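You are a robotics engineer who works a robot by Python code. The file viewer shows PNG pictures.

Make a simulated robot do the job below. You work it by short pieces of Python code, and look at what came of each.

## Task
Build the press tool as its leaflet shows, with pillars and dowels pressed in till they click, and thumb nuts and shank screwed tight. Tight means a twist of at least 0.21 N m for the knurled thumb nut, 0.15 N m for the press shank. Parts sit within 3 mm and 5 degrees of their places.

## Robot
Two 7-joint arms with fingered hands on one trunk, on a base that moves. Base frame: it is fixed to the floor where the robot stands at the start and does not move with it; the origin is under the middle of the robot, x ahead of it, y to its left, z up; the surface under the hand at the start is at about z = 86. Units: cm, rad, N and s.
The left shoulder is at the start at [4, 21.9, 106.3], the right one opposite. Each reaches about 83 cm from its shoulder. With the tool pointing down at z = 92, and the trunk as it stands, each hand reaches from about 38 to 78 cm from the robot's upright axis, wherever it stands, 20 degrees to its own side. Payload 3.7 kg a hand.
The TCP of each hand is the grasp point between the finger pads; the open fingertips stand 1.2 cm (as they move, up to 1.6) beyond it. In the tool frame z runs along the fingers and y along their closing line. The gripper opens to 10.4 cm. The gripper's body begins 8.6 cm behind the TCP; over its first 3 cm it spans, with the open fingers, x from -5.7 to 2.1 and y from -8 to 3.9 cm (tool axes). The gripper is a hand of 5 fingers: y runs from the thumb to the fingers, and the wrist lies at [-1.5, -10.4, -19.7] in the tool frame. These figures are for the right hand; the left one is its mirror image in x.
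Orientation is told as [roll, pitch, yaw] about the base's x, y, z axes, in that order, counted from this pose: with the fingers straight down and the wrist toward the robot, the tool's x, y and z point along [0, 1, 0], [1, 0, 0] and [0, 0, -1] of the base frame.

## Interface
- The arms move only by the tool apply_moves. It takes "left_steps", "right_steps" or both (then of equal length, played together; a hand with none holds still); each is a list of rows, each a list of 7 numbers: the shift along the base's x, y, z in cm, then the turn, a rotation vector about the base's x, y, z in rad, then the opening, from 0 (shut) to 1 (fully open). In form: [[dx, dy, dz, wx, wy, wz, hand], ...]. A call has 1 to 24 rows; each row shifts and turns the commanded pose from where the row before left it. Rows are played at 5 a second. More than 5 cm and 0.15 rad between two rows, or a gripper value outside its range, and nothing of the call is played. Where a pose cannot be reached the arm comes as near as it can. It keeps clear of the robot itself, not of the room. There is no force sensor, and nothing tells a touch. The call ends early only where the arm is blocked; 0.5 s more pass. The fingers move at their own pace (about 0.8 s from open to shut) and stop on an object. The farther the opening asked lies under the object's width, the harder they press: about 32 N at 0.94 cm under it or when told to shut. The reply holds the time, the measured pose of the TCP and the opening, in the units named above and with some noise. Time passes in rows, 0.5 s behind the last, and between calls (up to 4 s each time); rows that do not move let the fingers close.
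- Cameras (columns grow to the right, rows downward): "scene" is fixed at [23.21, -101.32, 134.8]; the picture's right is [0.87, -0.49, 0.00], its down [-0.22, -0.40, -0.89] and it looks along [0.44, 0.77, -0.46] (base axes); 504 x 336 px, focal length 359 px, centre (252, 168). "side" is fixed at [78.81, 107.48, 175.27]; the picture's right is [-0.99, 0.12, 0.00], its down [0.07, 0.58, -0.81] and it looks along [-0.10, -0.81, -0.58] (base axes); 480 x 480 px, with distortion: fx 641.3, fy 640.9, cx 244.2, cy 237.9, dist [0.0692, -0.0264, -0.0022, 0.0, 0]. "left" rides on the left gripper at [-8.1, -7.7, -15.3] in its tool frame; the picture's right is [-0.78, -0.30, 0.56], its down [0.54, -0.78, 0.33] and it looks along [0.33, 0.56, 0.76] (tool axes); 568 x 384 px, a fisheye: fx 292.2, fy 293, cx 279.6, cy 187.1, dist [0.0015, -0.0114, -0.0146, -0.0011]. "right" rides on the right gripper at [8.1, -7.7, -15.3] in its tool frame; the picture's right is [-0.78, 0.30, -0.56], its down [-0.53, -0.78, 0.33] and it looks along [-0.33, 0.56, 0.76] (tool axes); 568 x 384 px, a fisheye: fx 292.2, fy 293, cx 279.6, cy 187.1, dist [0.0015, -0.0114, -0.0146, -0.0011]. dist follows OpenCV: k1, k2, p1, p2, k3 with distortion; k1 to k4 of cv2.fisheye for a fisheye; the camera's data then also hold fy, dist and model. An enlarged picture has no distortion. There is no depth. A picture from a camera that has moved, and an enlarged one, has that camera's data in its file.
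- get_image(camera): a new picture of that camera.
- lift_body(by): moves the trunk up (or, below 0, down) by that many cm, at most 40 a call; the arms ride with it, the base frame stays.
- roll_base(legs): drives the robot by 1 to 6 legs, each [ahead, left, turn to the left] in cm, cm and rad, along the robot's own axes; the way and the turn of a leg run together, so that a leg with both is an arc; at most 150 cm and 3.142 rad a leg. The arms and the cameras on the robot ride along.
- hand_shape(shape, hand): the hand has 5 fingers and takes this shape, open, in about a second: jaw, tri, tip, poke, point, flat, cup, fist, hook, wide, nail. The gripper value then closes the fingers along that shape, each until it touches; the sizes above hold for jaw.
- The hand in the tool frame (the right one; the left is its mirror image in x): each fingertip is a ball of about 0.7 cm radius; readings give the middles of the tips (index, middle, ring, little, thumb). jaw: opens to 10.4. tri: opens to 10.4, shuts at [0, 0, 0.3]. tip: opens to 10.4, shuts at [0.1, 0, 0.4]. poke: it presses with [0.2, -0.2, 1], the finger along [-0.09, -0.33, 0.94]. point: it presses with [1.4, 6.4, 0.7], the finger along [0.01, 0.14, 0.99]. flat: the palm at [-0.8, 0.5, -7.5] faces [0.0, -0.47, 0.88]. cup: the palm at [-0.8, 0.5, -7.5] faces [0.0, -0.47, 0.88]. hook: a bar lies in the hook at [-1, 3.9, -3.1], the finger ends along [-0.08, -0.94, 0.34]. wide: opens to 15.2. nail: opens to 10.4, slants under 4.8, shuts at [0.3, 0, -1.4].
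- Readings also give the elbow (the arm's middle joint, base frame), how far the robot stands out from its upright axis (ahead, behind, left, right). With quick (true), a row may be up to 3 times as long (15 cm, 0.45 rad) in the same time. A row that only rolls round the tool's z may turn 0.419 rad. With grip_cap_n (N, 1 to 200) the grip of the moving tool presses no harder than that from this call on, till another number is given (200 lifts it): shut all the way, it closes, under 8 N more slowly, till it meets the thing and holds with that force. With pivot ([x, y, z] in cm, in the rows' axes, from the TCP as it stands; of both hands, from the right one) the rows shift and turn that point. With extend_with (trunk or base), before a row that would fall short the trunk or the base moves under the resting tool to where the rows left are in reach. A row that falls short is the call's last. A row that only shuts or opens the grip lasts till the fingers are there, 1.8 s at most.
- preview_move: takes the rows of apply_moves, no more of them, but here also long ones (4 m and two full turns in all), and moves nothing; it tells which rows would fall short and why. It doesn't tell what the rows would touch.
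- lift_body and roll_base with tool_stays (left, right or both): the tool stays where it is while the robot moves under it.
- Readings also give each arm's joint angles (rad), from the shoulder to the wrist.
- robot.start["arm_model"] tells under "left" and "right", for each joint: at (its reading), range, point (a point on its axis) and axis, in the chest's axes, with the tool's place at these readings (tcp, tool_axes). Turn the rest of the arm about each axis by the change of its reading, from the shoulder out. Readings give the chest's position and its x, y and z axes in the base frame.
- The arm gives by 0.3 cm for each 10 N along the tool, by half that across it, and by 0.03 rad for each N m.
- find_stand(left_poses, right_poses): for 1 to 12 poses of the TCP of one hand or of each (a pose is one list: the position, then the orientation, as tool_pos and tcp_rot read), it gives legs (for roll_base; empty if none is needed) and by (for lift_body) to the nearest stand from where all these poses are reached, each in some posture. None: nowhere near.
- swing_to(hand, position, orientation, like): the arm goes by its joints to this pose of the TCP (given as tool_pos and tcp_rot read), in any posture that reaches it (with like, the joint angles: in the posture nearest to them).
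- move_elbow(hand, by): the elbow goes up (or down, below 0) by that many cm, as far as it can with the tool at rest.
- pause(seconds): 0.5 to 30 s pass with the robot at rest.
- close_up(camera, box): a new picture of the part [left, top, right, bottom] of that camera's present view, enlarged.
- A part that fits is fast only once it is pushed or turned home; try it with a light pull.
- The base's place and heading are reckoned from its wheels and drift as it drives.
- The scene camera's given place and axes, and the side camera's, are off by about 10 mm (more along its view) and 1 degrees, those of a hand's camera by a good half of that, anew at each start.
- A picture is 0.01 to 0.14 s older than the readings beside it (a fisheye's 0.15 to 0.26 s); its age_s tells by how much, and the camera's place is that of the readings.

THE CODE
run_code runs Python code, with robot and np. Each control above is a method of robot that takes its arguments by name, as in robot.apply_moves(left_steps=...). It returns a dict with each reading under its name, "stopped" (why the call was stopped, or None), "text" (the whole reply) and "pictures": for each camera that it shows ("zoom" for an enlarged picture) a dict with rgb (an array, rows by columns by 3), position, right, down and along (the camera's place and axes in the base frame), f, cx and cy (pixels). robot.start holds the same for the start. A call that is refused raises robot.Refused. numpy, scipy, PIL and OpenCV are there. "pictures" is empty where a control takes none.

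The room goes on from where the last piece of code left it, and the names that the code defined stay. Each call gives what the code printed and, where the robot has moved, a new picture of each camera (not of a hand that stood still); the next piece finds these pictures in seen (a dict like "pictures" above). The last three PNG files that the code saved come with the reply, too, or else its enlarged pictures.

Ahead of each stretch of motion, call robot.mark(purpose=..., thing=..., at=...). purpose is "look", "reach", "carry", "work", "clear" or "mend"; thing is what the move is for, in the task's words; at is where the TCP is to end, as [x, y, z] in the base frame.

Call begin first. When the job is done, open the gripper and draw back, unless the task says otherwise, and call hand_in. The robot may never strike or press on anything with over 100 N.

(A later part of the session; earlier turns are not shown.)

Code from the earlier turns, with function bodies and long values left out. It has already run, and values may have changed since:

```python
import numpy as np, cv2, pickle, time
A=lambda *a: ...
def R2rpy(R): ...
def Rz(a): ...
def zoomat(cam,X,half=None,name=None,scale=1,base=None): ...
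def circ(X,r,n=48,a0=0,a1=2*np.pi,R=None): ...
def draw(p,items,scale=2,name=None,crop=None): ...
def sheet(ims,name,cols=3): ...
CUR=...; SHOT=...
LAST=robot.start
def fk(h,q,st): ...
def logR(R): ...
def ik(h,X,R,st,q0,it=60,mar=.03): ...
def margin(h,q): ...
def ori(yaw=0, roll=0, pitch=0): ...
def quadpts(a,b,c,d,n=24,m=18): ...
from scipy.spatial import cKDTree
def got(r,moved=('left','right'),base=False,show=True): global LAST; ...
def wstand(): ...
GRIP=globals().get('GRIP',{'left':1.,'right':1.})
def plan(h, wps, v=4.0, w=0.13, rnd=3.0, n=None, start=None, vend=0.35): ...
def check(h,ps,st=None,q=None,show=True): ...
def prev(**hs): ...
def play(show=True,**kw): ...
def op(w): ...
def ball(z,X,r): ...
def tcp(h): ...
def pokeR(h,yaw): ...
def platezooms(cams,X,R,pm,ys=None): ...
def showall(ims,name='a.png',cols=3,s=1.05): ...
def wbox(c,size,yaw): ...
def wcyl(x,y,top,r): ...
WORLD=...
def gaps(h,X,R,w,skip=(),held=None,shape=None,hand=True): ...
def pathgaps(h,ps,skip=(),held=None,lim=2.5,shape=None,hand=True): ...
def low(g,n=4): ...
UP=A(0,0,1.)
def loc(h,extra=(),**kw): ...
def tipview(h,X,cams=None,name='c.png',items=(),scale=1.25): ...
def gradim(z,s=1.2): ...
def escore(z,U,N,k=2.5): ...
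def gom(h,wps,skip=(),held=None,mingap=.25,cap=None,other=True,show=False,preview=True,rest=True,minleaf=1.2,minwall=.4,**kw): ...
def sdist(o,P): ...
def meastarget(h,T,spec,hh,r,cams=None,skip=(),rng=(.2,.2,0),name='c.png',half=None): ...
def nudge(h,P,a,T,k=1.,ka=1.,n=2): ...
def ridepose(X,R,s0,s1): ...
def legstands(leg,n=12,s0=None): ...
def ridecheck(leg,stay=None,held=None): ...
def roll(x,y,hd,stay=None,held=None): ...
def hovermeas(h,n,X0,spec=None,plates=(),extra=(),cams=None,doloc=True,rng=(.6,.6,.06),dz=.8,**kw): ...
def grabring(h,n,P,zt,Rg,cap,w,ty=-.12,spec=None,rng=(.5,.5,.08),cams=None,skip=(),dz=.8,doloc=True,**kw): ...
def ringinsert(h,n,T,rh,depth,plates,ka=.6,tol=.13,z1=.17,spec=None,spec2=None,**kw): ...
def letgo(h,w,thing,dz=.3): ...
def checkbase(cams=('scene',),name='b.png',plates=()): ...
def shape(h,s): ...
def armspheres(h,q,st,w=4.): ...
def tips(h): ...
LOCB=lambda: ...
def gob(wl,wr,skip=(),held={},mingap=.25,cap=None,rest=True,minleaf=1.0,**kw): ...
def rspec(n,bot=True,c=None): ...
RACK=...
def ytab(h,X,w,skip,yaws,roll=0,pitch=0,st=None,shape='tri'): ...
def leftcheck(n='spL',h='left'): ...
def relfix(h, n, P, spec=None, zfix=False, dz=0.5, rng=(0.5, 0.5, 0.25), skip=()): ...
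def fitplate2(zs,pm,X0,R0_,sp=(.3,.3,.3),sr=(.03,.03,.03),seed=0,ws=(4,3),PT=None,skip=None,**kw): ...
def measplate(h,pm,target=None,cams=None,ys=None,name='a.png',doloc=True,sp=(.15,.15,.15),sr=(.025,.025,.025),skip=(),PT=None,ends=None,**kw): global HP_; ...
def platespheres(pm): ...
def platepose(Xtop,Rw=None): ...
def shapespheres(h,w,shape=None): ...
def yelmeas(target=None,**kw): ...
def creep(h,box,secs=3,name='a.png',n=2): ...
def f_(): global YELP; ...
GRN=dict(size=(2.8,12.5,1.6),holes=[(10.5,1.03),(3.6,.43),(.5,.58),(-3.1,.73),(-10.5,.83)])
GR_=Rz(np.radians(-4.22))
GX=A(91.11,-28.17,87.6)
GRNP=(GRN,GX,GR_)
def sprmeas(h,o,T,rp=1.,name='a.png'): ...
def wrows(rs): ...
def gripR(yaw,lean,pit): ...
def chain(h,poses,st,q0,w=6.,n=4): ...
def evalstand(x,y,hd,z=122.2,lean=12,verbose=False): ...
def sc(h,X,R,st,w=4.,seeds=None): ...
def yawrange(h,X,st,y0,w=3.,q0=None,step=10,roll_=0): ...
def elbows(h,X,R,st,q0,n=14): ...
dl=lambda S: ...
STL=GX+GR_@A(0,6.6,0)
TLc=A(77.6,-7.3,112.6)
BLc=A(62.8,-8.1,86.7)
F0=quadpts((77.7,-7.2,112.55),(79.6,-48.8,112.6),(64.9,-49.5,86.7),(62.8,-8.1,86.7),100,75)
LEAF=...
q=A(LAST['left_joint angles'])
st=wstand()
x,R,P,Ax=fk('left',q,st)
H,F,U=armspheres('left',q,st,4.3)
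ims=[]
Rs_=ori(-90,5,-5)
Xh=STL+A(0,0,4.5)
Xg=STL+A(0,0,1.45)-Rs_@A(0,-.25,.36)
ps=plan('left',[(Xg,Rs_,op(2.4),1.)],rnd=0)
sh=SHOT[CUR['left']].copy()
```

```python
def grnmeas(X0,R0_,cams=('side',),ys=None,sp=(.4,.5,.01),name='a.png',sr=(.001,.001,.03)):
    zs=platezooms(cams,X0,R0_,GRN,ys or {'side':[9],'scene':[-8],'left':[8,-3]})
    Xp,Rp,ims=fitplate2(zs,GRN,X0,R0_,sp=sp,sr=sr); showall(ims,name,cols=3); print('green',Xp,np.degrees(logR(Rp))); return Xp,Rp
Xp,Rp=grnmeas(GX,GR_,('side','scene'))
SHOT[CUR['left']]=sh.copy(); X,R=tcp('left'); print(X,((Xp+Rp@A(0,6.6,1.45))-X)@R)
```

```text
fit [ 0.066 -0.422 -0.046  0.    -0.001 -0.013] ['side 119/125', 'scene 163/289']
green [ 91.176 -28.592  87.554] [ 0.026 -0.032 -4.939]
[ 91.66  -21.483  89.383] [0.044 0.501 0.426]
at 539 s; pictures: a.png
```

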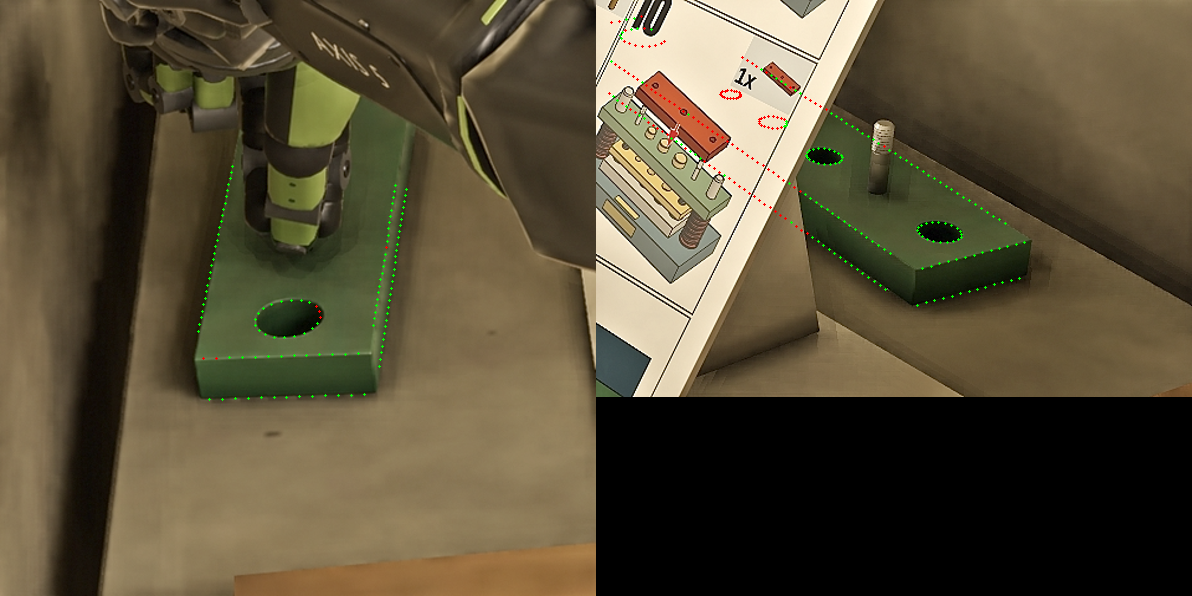

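```python
robot.mark(purpose='work',thing='green punch holder plate',at=[92.5,-9.3,89.4])
X,R=tcp('left'); d=A(.9,12.2,0)
gom('left',[(X+d*.15,None,None,.8),(X+d*.85,None,None,1.6),(X+d,None,None,.6)],skip=('green','studL','studR'),rnd=0)
print(LAST['left_fingertips'])
G2,GR2=grnmeas(Xp+d,Rz(np.radians(-4.6)),('side',),ys={'side':[9,-5]},sp=(.4,1.,.01))
```

```text
left 11 rows {'leaf': (3.57, 0), 'wall': (1.35, 11), 'chest': (10.75, 0), 'armz': (103.2, 7), '-err': (-0.02, 3), 'jm': (0.82, 0)} q [ 1.207  0.768 -1.408  1.224  1.817 -0.776 -0.844] elb [ 74.595  25.601 113.663]
gaps left {'wall': (1.35, 11), 'bench': (2.29, 11)}
arm-arm (32.2, 0)
preview: ['every row is in reach']
at [92.353 -9.769 89.527] want [92.56  -9.283 89.383] q [1.218, 0.77, -1.428, 1.227, 1.831, -0.766, -0.846] w 0.05
[[-0.81, -0.07, 0.32], [1.04, 0.14, 0.19], [2.54, -0.46, -6.6], [3.72, -0.49, -6.96], [-0.01, -0.15, 0.08]]
fit [ 2.219  0.907  0.006  0.    -0.     0.05 ] ['side 36/117', 'side 24/68']
green [ 94.294 -15.485  87.56 ] [ 0.014 -0.021 -1.709]
at 542 s; pictures: scene, left, side, a.png
```

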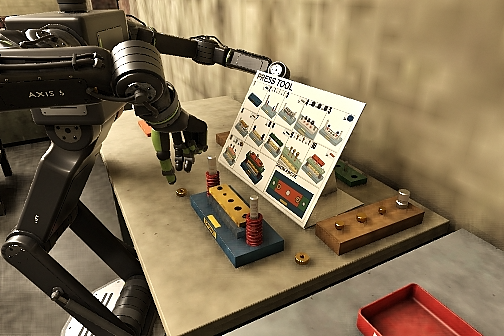

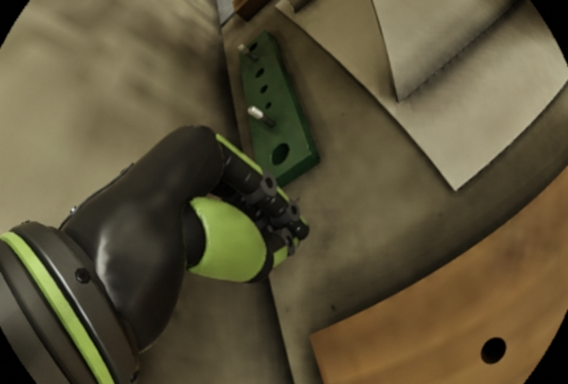

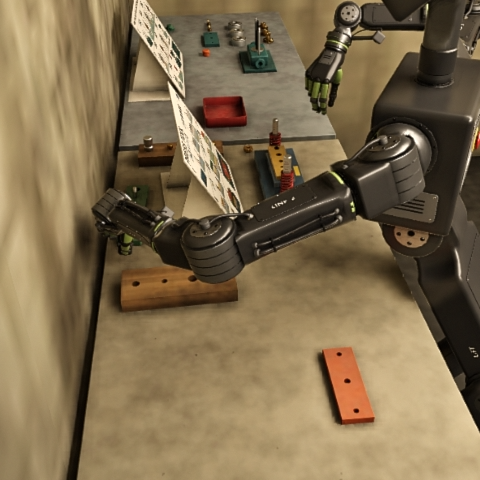

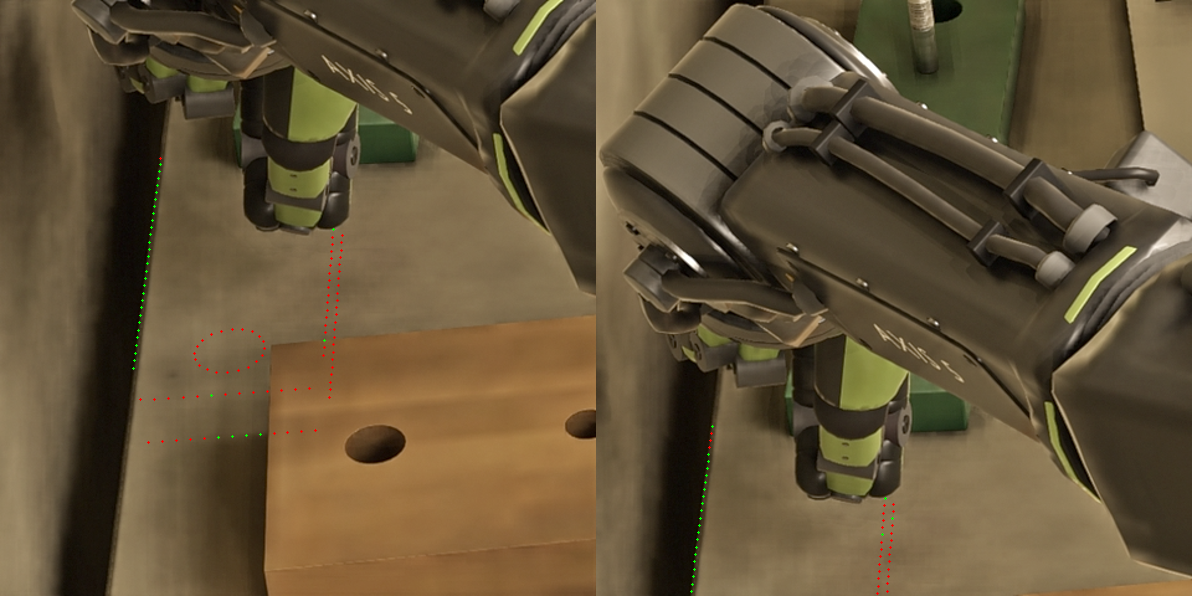

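```python
loc('left',base=False,extra=[RACK],circles=['rk3'],name=None)
G2,GR2=grnmeas(Xp,Rp,('left','scene'),sp=(.3,.6,.01))
robot.mark(purpose='mend',thing='green punch holder plate',at=[92.1,-18.1,87.6])
shape('left','poke'); print(LAST['left_fingertips'],GRIP)
print(np.degrees(R2rpy(pokeR('left',-90))))
X,R=tcp('left'); T=A(LAST['left_fingertips'])@R.T+X
sheet([draw(z,[('loop',ball(z,p,.67),(0,255,255)) for p in T],800/max(z['rgb'].shape)) for z in(zoomat('left',X+3*UP,110),zoomat('side',X+3*UP))],'c.png',2)
```

```text
located left d [ 0.039  0.18  -0.055] [ 0.001 -0.001 -0.004] good 54/55 tcp [92.392 -9.589 89.472]
fit [-0.179  0.041  0.013 -0.001  0.001  0.006] ['left 163/199', 'left 206/255', 'scene 155/309']
green [ 90.997 -28.551  87.567] [-0.053  0.039 -4.587]
poke 0.05 [[-0.16, 0.38, 0.39], [0.87, -0.38, -4.17], [2.5, -0.72, -5.03], [3.81, -0.87, -5.54], [-1.14, -0.01, -3.79]]
[[-0.16, 0.38, 0.39], [0.87, -0.38, -4.17], [2.5, -0.72, -5.03], [3.81, -0.87, -5.54], [-1.14, -0.01, -3.79]] {'left': 1.0, 'right': 0.3106796116504854}
[ -5.469 -19.263 -89.071]
at 543 s; pictures: scene, side, a.png, c.png
```

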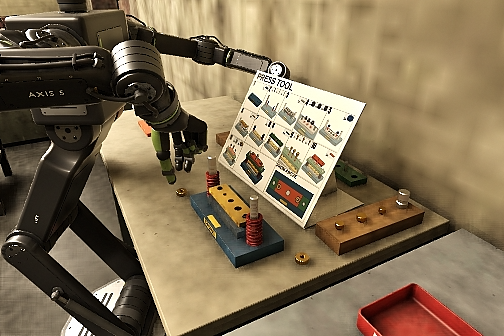

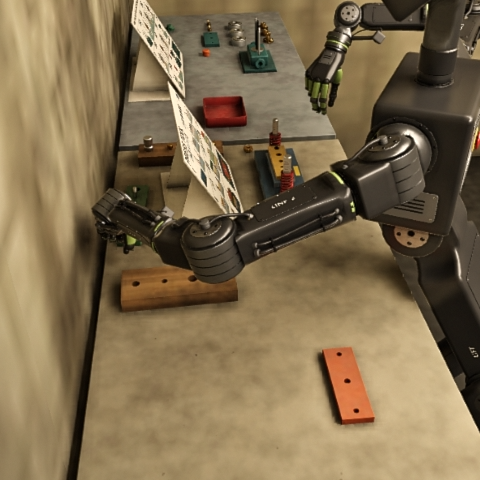

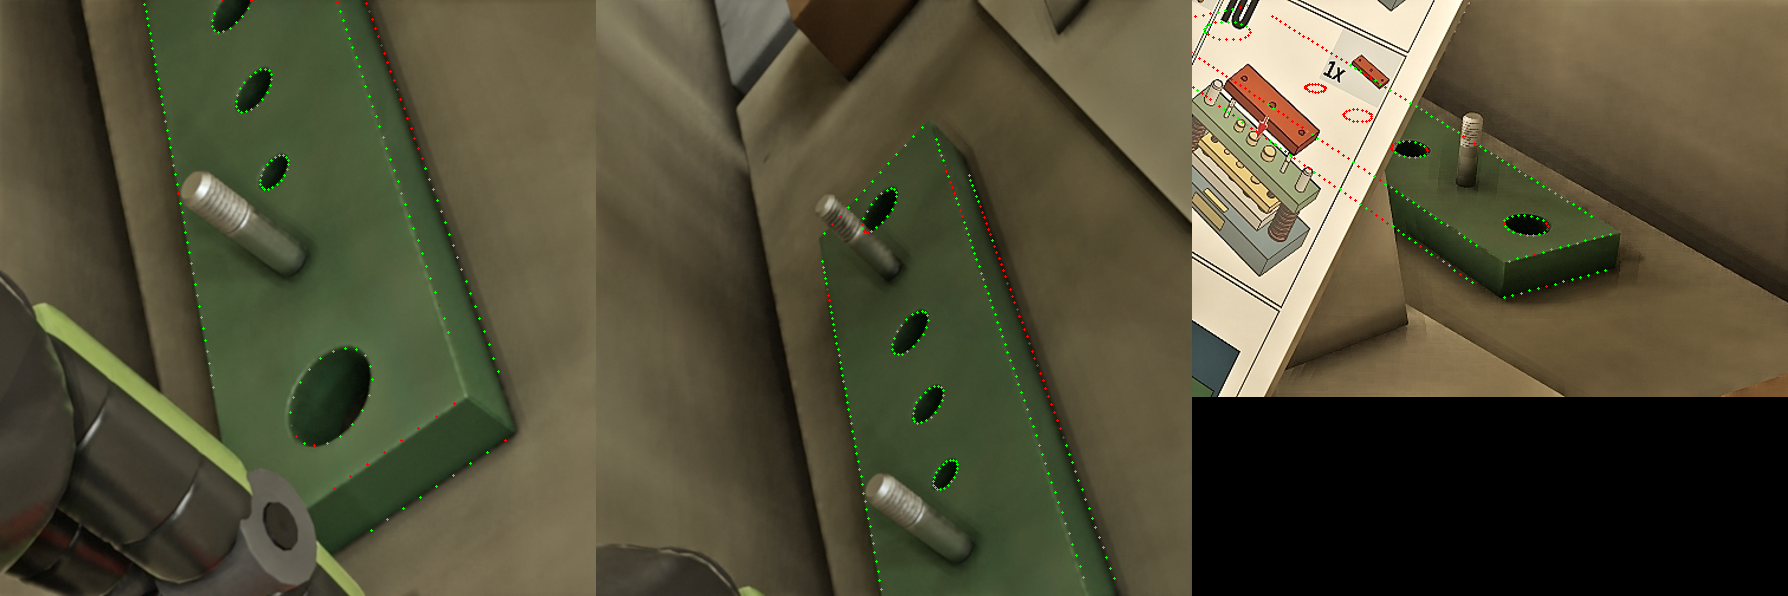

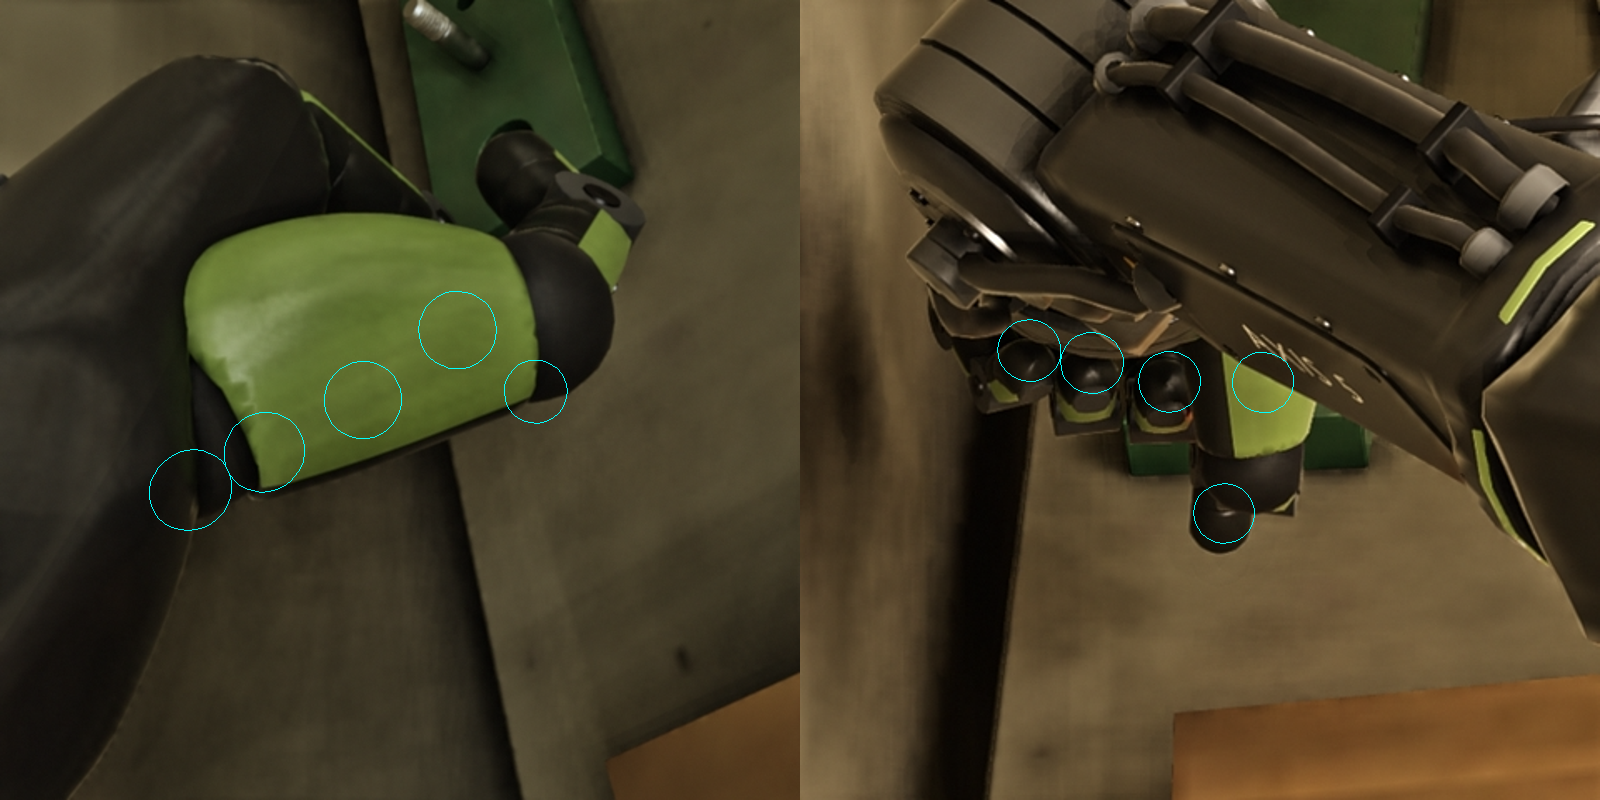

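```python
G2=A(91.05,-28.55,87.6); GR2=Rz(np.radians(-4.7)); HL=G2+GR2@A(0,10.5,0)
WORLD['green']=wbox(G2,(2.77,12.53,1.6),-4.7); WORLD['studL']=wcyl(*(G2+GR2@A(0,6.6,0))[:2],90.6,.4); WORLD['studR']=wcyl(*(G2+GR2@A(0,-6.6,0))[:2],90.6,.4)
SHOT[CUR['left']]=A(0,0,0,.1,.18,-.05)
Rk=ori(-90,5,-8); TB=A(-.2,.1,.36); Xh=HL+A(0,0,1.3)-Rk@TB
GRIP['left']=0.
gom('left',[(Xh+A(0,2.5,.6),Rk,0.,2.),(Xh,Rk,0.,1.)],rnd=2,skip=('green',)); print(LAST['left_fingertips'])
loc('left',base=False,plates=[(GRN,G2,GR2)],extra=[RACK])
X,R=tcp('left'); T=A(LAST['left_fingertips'][0])@R.T+X; print(T-HL)
z=zoomat('side',HL); draw(z,[('loop',ball(z,T,.67),(0,255,255)),('loop',circ(HL,1.03))],1.7,'c.png')
```

```text
left 7 rows {'leaf': (6.17, 5), 'wall': (1.35, 0), 'chest': (11.98, 7), 'armz': (102.39, 7), '-err': (-0.02, 5), 'jm': (0.95, 7)} q [ 1.227  0.546 -1.423  1.037  1.827 -0.722 -0.839] elb [ 75.03   18.577 112.961]
gaps left {'wall': (1.44, 0), 'studL': (1.59, 7), 'bench': (2.17, 7)}
arm-arm (32.2, 0)
preview: ['every row is in reach']
at [ 91.792 -18.192  89.206] want [ 92.078 -17.934  89.258] q [1.232, 0.555, -1.431, 1.051, 1.829, -0.714, -0.834] w 0.05
[[-0.22, 0.1, 0.34], [0.87, -0.37, -4.68], [2.48, -0.68, -5.51], [3.63, -0.78, -6.18], [-0.66, -0.33, -4.05]]
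located left d [ 0.227  0.125 -0.044] [-0.001 -0.003 -0.003] good 192/204 tcp [ 92.018 -18.067  89.162]
[-0.08 -0.13  1.22]
at 546 s; pictures: scene, left, side, b.png, c.png
```

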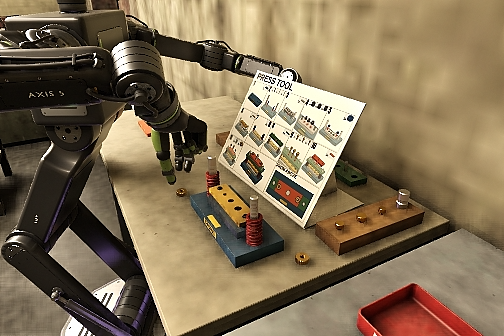

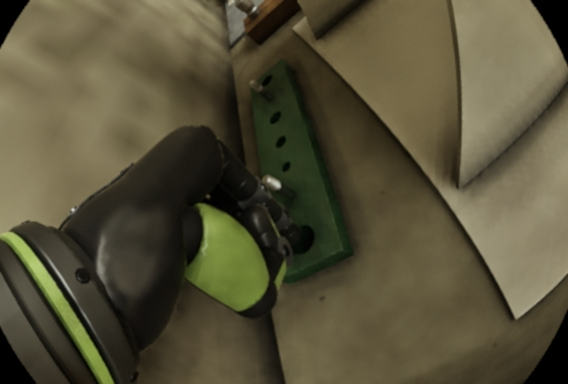

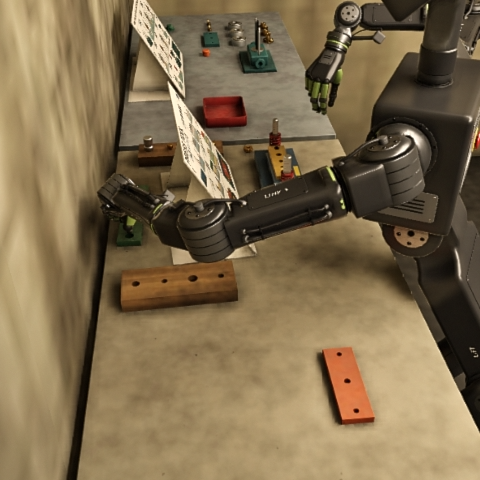

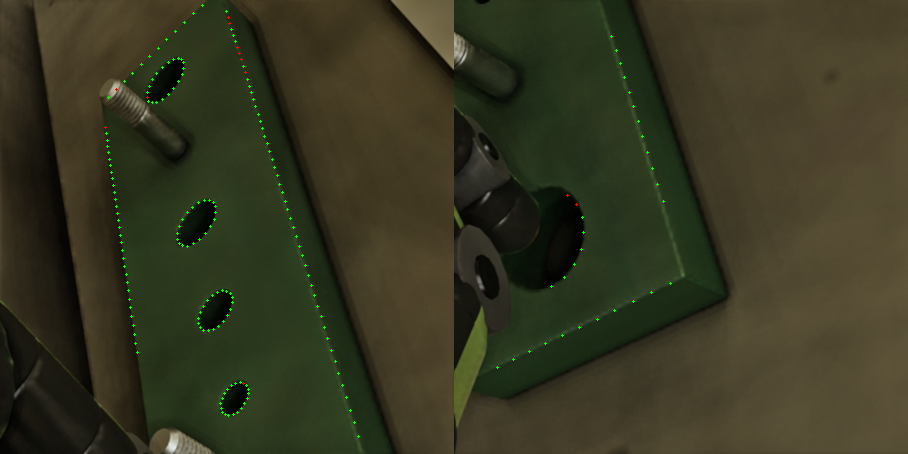

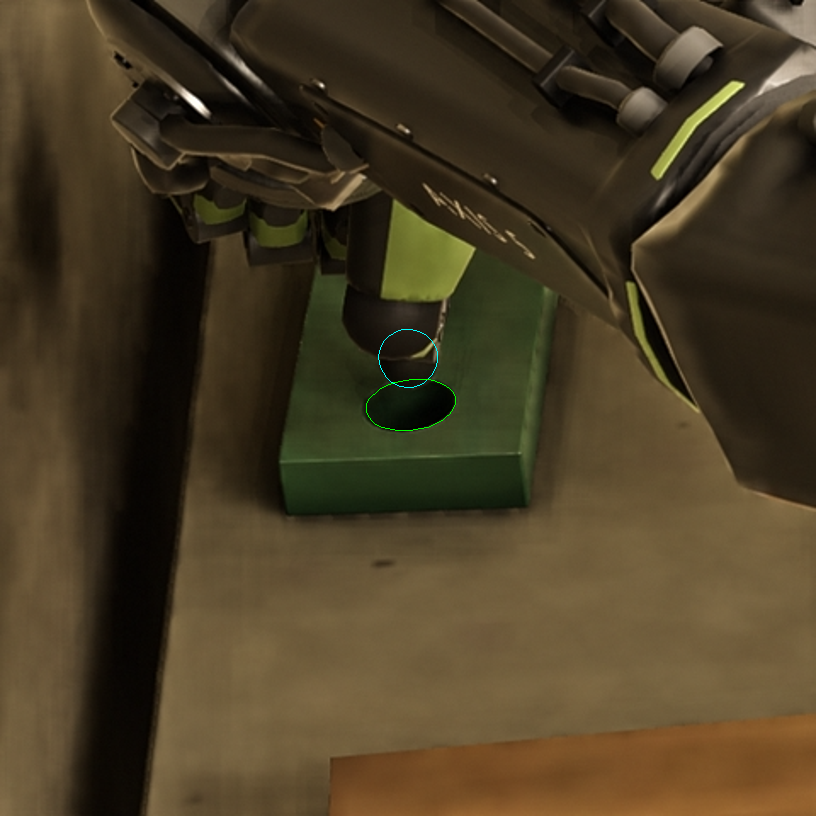

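```python
robot.mark(purpose='work',thing='green punch holder plate',at=[92.9,-5.3,87.4])
X,R=tcp('left'); X1=X+A(.08,.25,-1.8); d=A(.85,12.6,0)
ps=plan('left',[(X1,None,0.,.6)],rnd=0); p2=plan('left',[(X1+d*.1,None,0.,.6),(X1+d*.85,None,0.,1.5),(X1+d,None,0.,.6)],rnd=0,start=(X1,R)); ps=ps+p2[1:]
check('left',ps); pathgaps('left',ps,skip=('green','studL','studR')); assert prev(left=ps)
play(left=ps,show=False); print(LAST['left_fingertips'])
loc('left',base=False,extra=[RACK],circles=['rk3'],name='b.png')
G3,GR3=grnmeas(G2+A(.85,12.2,0),Rz(np.radians(-4.4)),('left','side'),ys={'side':[9],'left':[7,-4]},sp=(.4,.8,.01))
```

```text
left 16 rows {'leaf': (6.28, 0), 'wall': (1.02, 16), 'chest': (11.8, 4), 'armz': (100.49, 12), '-err': (-0.02, 13), 'jm': (0.92, 16)} q [ 1.105  0.864 -1.352  1.237  1.944 -0.738 -1.039] elb [ 73.327  28.81  112.57 ]
gaps left {'rack': (-0.63, 16), 'bench': (0.27, 16), 'wall': (1.1, 16)}
preview: ['every row is in reach']
[[-0.15, -0.06, 0.28], [0.87, -0.37, -4.68], [2.48, -0.68, -5.51], [3.63, -0.78, -6.18], [-0.64, -0.34, -4.11]]
located left d [ 0.065  0.066 -0.016] [ 0.    -0.001 -0.002] good 63/63 tcp [92.878 -5.563 87.614]
fit [-0.073 -0.109  0.034  0.001 -0.     0.008] ['left 96/112', 'left 214/222', 'side 19/27']
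green [ 91.827 -16.459  87.634] [ 0.061 -0.012 -3.917]
at 550 s; pictures: scene, left, side, b.png, a.png
```

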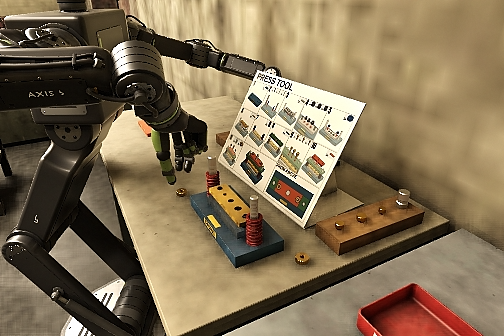

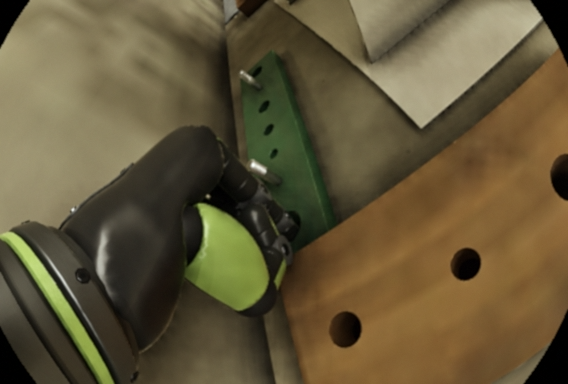

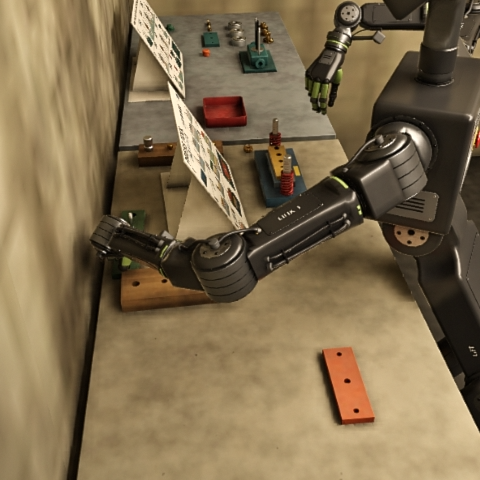

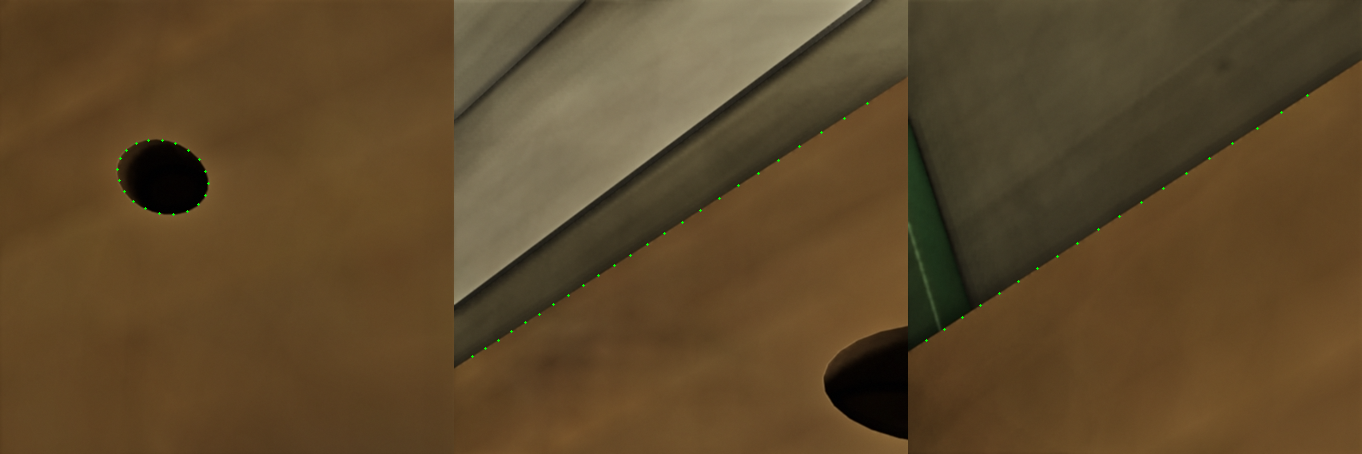

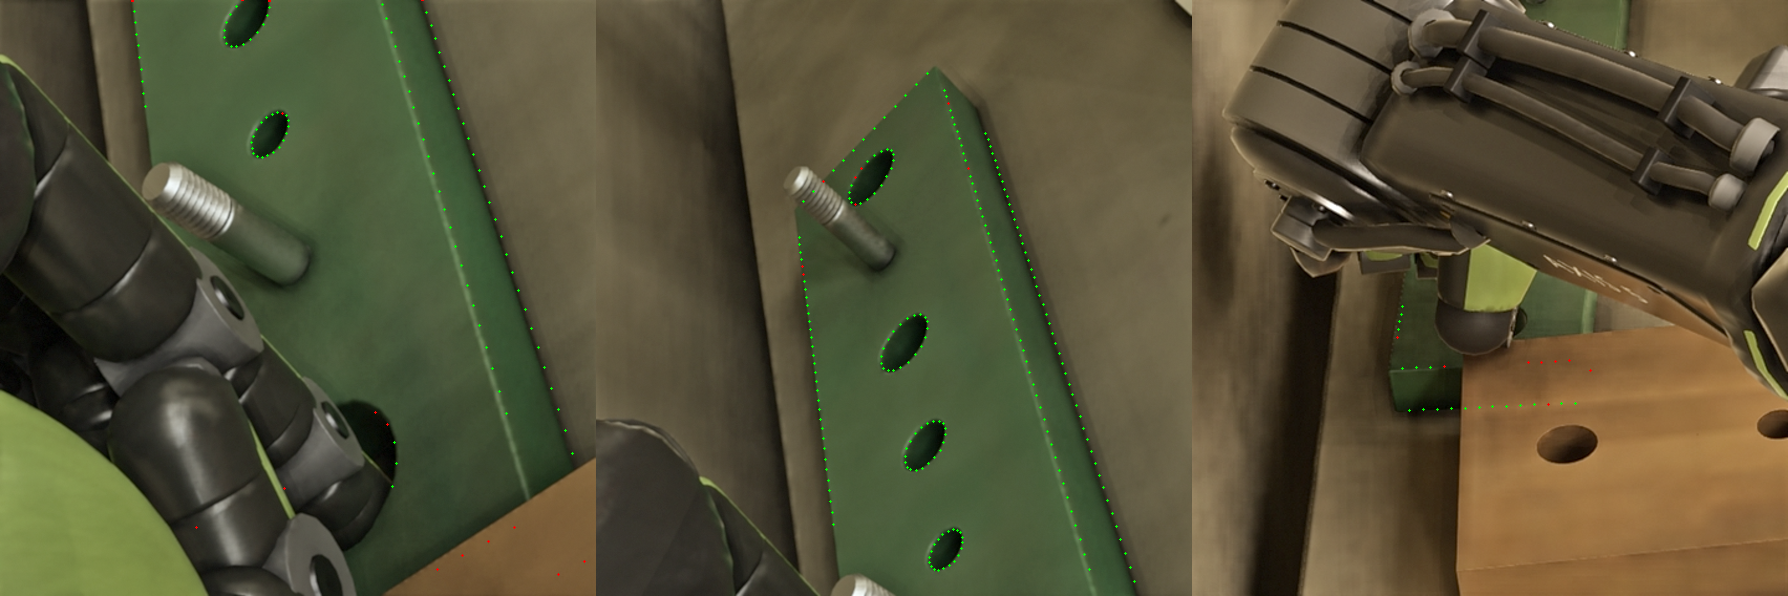

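```python
G3[2]=87.6; GR3=Rz(np.radians(-3.92)); gy=-3.92
WORLD['green']=wbox(G3,(2.77,12.53,1.6),gy); WORLD['studL']=wcyl(*(G3+GR3@A(0,6.6,0))[:2],90.6,.4); WORLD['studR']=wcyl(*(G3+GR3@A(0,-6.6,0))[:2],90.6,.4)
def trace(h,ps,q=None,st=None,skip=(),held=None,shape='tri',every=1):
    st=wstand() if st is None else st; q=A(LAST[h+'_joint angles']) if q is None else q; old=LAST[h+'_shape']; LAST[h+'_shape']=shape
    try:
        for i,(X,R,g) in enumerate(ps):
            q,e=ik(h,X,R,st,q,mar=0); H,F,U=armspheres(h,q,st,g*10.3); gg=gaps(h,X,R,g*10.3,skip,held,shape); gg.pop('leaf')
            if i%every==0 or i==len(ps)-1: print(i,np.round(X,1),'H %.1f F %.1f'%(dl(H),dl(F)),'ez %.0f'%fk(h,q,st)[2][3][2],'m %.2f e %.1f'%(margin(h,q).min(),e),low(gg,3))
    finally: LAST[h+'_shape']=old
    return q
X,R=tcp('left'); Rg=gripR(gy-1,12,1); Xg=G3+GR3@A(0,.7,0); Xg[2]=86.9; Xg=Xg-Rg@A(0,-.1,.36)
Xu=X+A(-.5,-.3,6); GRIP['left']=1.
ps=plan('left',[(A(91,-8,93.5),gripR(-55,4,-2),op(7.2)),(Xg+A(-.2,2.5,4.8),gripR(-15,14,6),op(6.9)),(Xg+A(0,.4,2),gripR(gy-1,13,3),op(6.9),1.5),(Xg,Rg,op(6.9),1.)],start=(Xu,R),rnd=2); GRIP['left']=0.
q=trace('left',ps); print(q)
```

```text
0 [92.4 -5.9 93.6] H 10.5 F 15.1 ez 115 m 0.98 e 0.0 {'wall': 1.64, 'rack': 2.62, 'studL': 3.04}
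1 [92.3 -6.  93.6] H 9.9 F 14.7 ez 116 m 1.01 e 0.0 {'wall': 1.61, 'rack': 2.65, 'studL': 3.02}
2 [92.1 -6.3 93.6] H 8.4 F 13.7 ez 116 m 1.08 e 0.0 {'wall': 1.56, 'rack': 2.72, 'studL': 2.96}
3 [91.8 -6.7 93.6] H 6.5 F 12.4 ez 117 m 1.06 e 0.0 {'wall': 1.54, 'rack': 2.82, 'studL': 2.89}
4 [91.5 -7.2 93.5] H 4.7 F 11.0 ez 117 m 1.02 e 0.0 {'wall': 1.47, 'studL': 2.81, 'rack': 2.94}
5 [91.3 -7.6 93.5] H 3.0 F 9.7 ez 117 m 0.99 e 0.0 {'wall': 1.46, 'studL': 2.71, 'rack': 3.1}
6 [91.  -8.1 93.5] H 1.7 F 8.3 ez 118 m 0.97 e 0.0 {'wall': 1.49, 'studL': 2.5, 'rack': 3.44}
7 [91.1 -8.9 93.2] H 1.6 F 7.1 ez 118 m 0.97 e 0.0 {'wall': 1.26, 'studL': 2.64, 'rack': 3.9}
8 [91.3 -9.8 93. ] H 2.0 F 6.0 ez 117 m 0.98 e 0.0 {'wall': 1.11, 'studL': 2.91, 'green': 4.2}
9 [ 91.4 -10.7  92.7] H 2.5 F 4.9 ez 117 m 1.00 e 0.0 {'wall': 1.06, 'studL': 3.17, 'green': 3.85}
10 [ 91.5 -11.6  92.5] H 2.8 F 3.9 ez 117 m 1.02 e 0.0 {'wall': 1.12, 'studL': 3.5, 'green': 3.52}
11 [ 91.7 -12.4  92.3] H 2.0 F 3.1 ez 116 m 1.03 e 0.0 {'wall': 1.18, 'green': 3.19, 'studL': 3.79}
12 [ 91.8 -13.1  92. ] H 1.5 F 2.6 ez 116 m 1.01 e 0.0 {'wall': 1.04, 'green': 2.93, 'studL': 4.04}
13 [ 91.8 -13.8  91.3] H 0.9 F 1.8 ez 116 m 0.99 e 0.0 {'wall': 1.01, 'green': 2.28, 'studL': 3.49}
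14 [ 91.9 -14.6  90.1] H 0.7 F 0.8 ez 115 m 0.96 e 0.0 {'wall': 1.04, 'green': 1.44, 'studL': 2.31}
15 [ 92.  -15.3  89. ] H 0.7 F 0.4 ez 114 m 0.94 e 0.0 {'green': 0.88, 'wall': 1.1, 'studL': 1.27}
16 [ 92.  -15.5  88.1] H 1.0 F 0.4 ez 114 m 0.94 e 0.0 {'studL': 0.51, 'green': 0.63, 'bench': 0.69}
17 [ 92.  -15.7  87.3] H 1.2 F 0.5 ez 113 m 0.94 e 0.0 {'bench': -0.08, 'studL': 0.08, 'green': 0.58}
[ 1.246  0.543 -1.579  1.366  0.692 -1.058  1.602]
at 550 s; pictures: none, as the robot has not moved
```

```python
robot.mark(purpose='reach',thing='green punch holder plate',at=[91.9,-16.0,87.2])
X,R=tcp('left')
ps=plan('left',[(X+A(-.05,-.3,.3),None,0.,.5),(X+A(-.1,-.35,1.8),None,0.,1.),(X+A(-1.,-.6,5.8),ori(-85,5,-6),0.,2.)],rnd=0); check('left',ps); assert prev(left=ps)
play(left=ps,show=False,rest=False); shape('left','tri'); got(robot.pause(seconds=.5),show=False)
loc('left',base=False,extra=[RACK],circles=['rk3','rk2'],name='b.png')
G4,GR4=grnmeas(G3,GR3,('left','side'),ys={'side':[9],'left':[7,-4]},sp=(.3,.3,.01))
```

```text
left 6 rows {'leaf': (8.55, 6), 'wall': (1.06, 0), 'chest': (14.65, 1), 'armz': (100.73, 0), '-err': (-0.01, 3), 'jm': (0.93, 0)} q [ 1.246  0.923 -1.412  1.42   1.754 -0.755 -0.665] elb [ 73.702  29.897 116.06 ]
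preview: ['every row is in reach']
tri 9.33 [[-0.78, 5.73, 0.31], [0.9, 5.18, 0.4], [2.48, -0.68, -5.51], [3.63, -0.78, -6.18], [0.02, -5.59, 0.26]]
located left d [0.201 0.05  0.015] [ 0.006 -0.001 -0.003] good 83/85 tcp [91.917 -5.842 93.338]
fit [-0.026  0.036 -0.03   0.007 -0.001  0.001] ['left 142/160', 'left 200/212', 'side 49/105']
green [ 91.801 -16.423  87.57 ] [ 0.375 -0.028 -3.882]
at 554 s; pictures: scene, left, side, b.png, a.png
```

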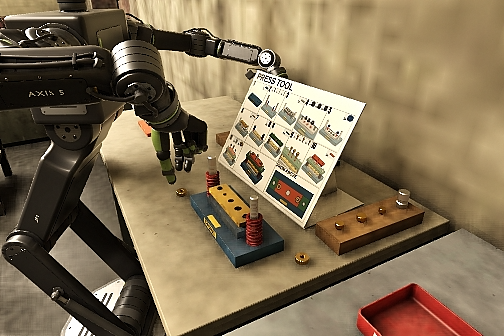

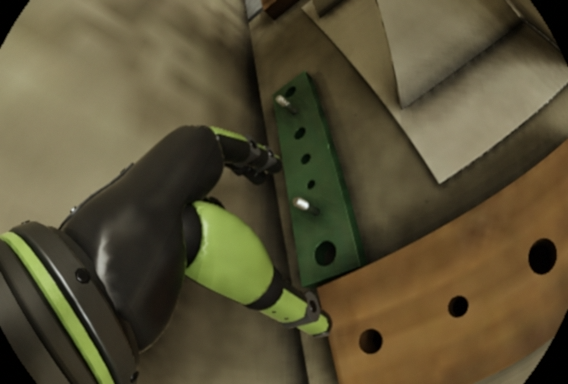

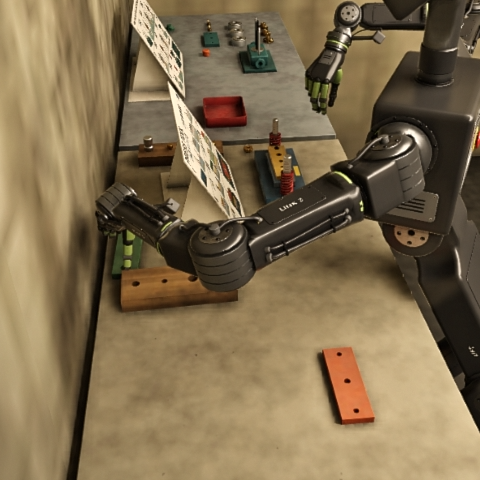

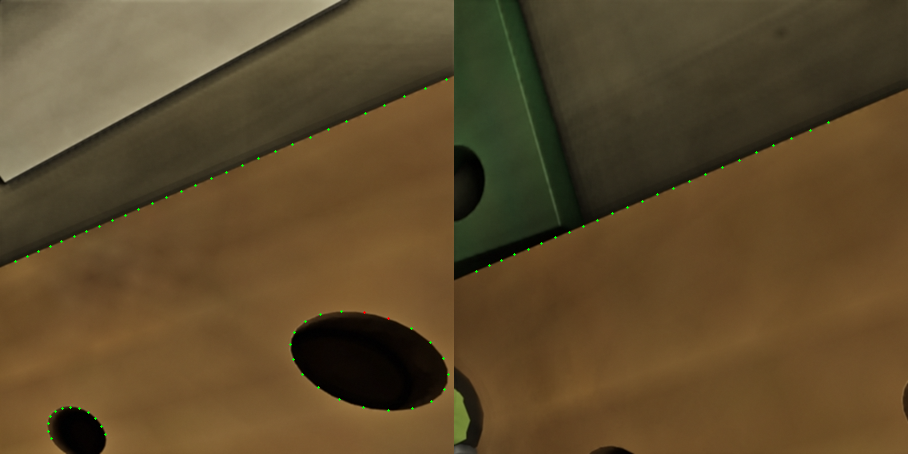

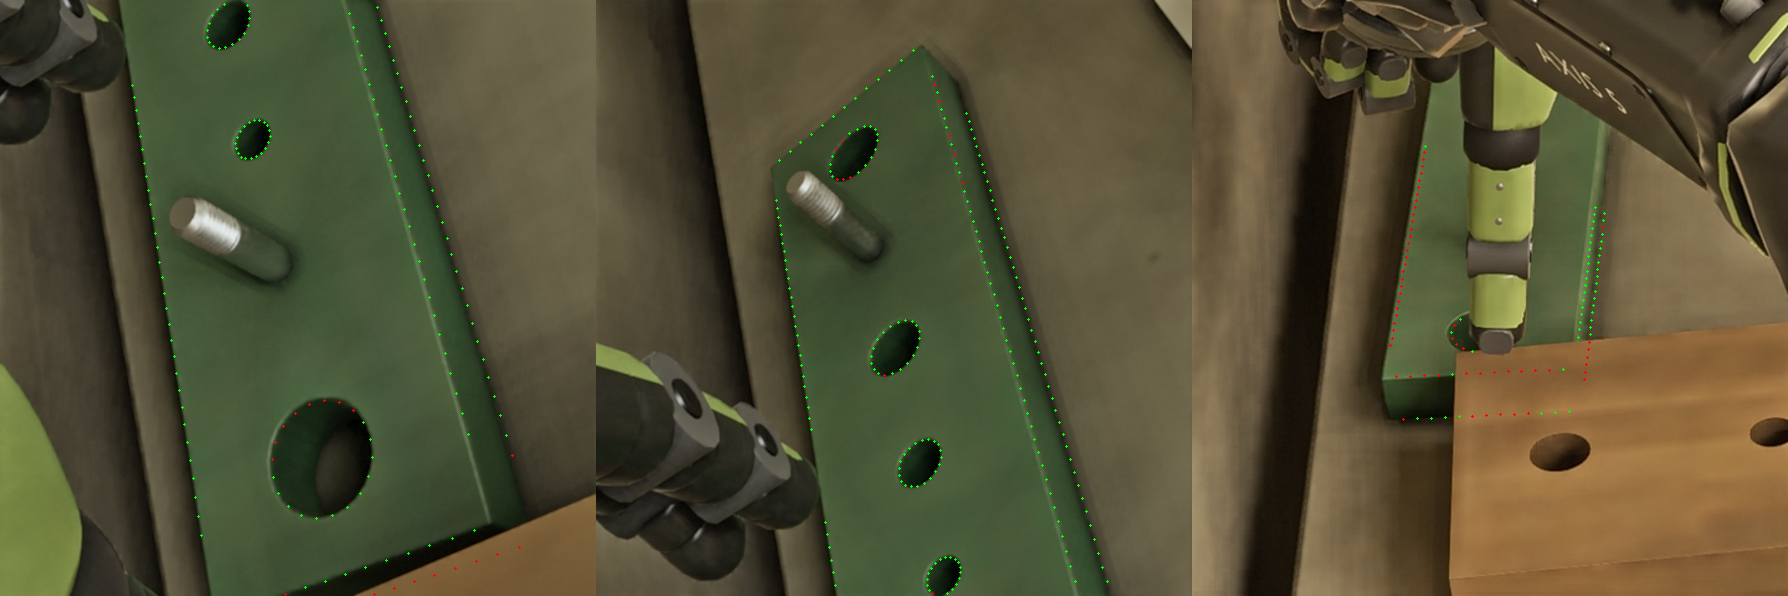

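```python
Rg=gripR(gy-1.2,12,0); GY=.45
Xg=G3+GR3@A(0,GY,0); Xg[2]=86.82; Xg=Xg-Rg@A(0,-.1,.36)
ps=plan('left',[(A(91,-8,93.3),gripR(-55,3,-2),op(7.0)),(Xg+A(-.2,2.8,5.),gripR(-15,14,6),op(6.8)),(Xg+A(0,.6,2.1),gripR(gy-1.2,13,2),op(6.8),1.2)],rnd=2,v=2.5)
q=trace('left',ps); print(q); assert prev(left=ps)
play(left=ps,show=False); print(LAST['left_joint angles'],LAST['left_elbow'])
loc('left',base=False,plates=[(GRN,G3,GR3)],extra=[RACK],name='b.png')
q=A(LAST['left_joint angles']); st=wstand(); x,R,P,Ax=fk('left',q,st); H,F,U=armspheres('left',q,st,6.8); print(dl(H),dl(F))
z=zoomat('side',A(82,-9,103),50); z2=zoomat('scene',A(80,-9,110),50)
sheet([draw(z,[('line',A([TLc,BLc]),(255,0,0))],1.8),draw(z2,[],1.8)],'a.png',2)
```

```text
0 [91.9 -5.8 93.3] H 8.8 F 13.6 ez 116 m 1.10 e 0.0 {'wall': 1.94, 'rack': 2.58, 'studL': 2.59}
1 [91.8 -6.1 93.3] H 7.8 F 12.9 ez 116 m 1.07 e 0.0 {'wall': 1.87, 'studL': 2.57, 'rack': 2.62}
2 [91.6 -6.6 93.3] H 5.9 F 11.6 ez 117 m 1.03 e 0.0 {'wall': 1.81, 'studL': 2.52, 'rack': 2.7}
3 [91.4 -7.1 93.3] H 4.1 F 10.3 ez 117 m 1.00 e 0.0 {'wall': 1.69, 'studL': 2.47, 'rack': 2.8}
4 [91.2 -7.6 93.3] H 2.5 F 9.0 ez 118 m 0.97 e 0.0 {'wall': 1.64, 'studL': 2.4, 'rack': 2.99}
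5 [91.  -8.3 93.2] H 1.5 F 7.7 ez 118 m 0.96 e 0.0 {'wall': 1.55, 'studL': 2.34, 'rack': 3.39}
6 [91.2 -9.1 93. ] H 1.7 F 6.6 ez 117 m 0.97 e 0.0 {'wall': 1.3, 'studL': 2.59, 'rack': 3.98}
7 [ 91.3 -10.   92.9] H 2.1 F 5.5 ez 117 m 0.98 e 0.0 {'wall': 1.16, 'studL': 2.85, 'green': 4.04}
8 [ 91.4 -10.9  92.7] H 2.6 F 4.5 ez 117 m 1.00 e 0.0 {'wall': 1.12, 'studL': 3.19, 'green': 3.75}
9 [ 91.6 -11.8  92.5] H 2.5 F 3.5 ez 116 m 1.02 e 0.0 {'wall': 1.19, 'green': 3.46, 'studL': 3.53}
10 [ 91.7 -12.7  92.3] H 1.7 F 2.8 ez 116 m 1.03 e 0.0 {'wall': 1.18, 'green': 3.17, 'studL': 3.82}
11 [ 91.8 -13.4  91.8] H 1.1 F 2.1 ez 116 m 1.00 e 0.0 {'wall': 1.08, 'green': 2.74, 'studL': 4.1}
12 [ 91.8 -14.1  91. ] H 0.6 F 1.4 ez 115 m 0.97 e 0.0 {'wall': 1.09, 'green': 2.06, 'studL': 3.18}
13 [ 91.9 -14.8  90. ] H 0.5 F 0.6 ez 115 m 0.95 e 0.0 {'wall': 1.14, 'green': 1.4, 'studL': 2.23}
14 [ 92.  -15.3  89.3] H 0.4 F 0.1 ez 114 m 0.93 e 0.0 {'green': 0.99, 'wall': 1.19, 'studL': 1.52}
[ 1.274  0.571 -1.554  1.404  0.741 -1.08   1.574]
preview: ['every row is in reach']
[1.267, 0.579, -1.539, 1.419, 0.728, -1.093, 1.576] [75.23, 19.62, 114.1]
located left d [-0.022  0.204 -0.039] [ 0.004  0.002 -0.   ] good 136/174 tcp [ 91.937 -15.162  89.251]
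0.26706579170664746 0.031095761884422757
at 558 s; pictures: scene, left, side, b.png, a.png
```

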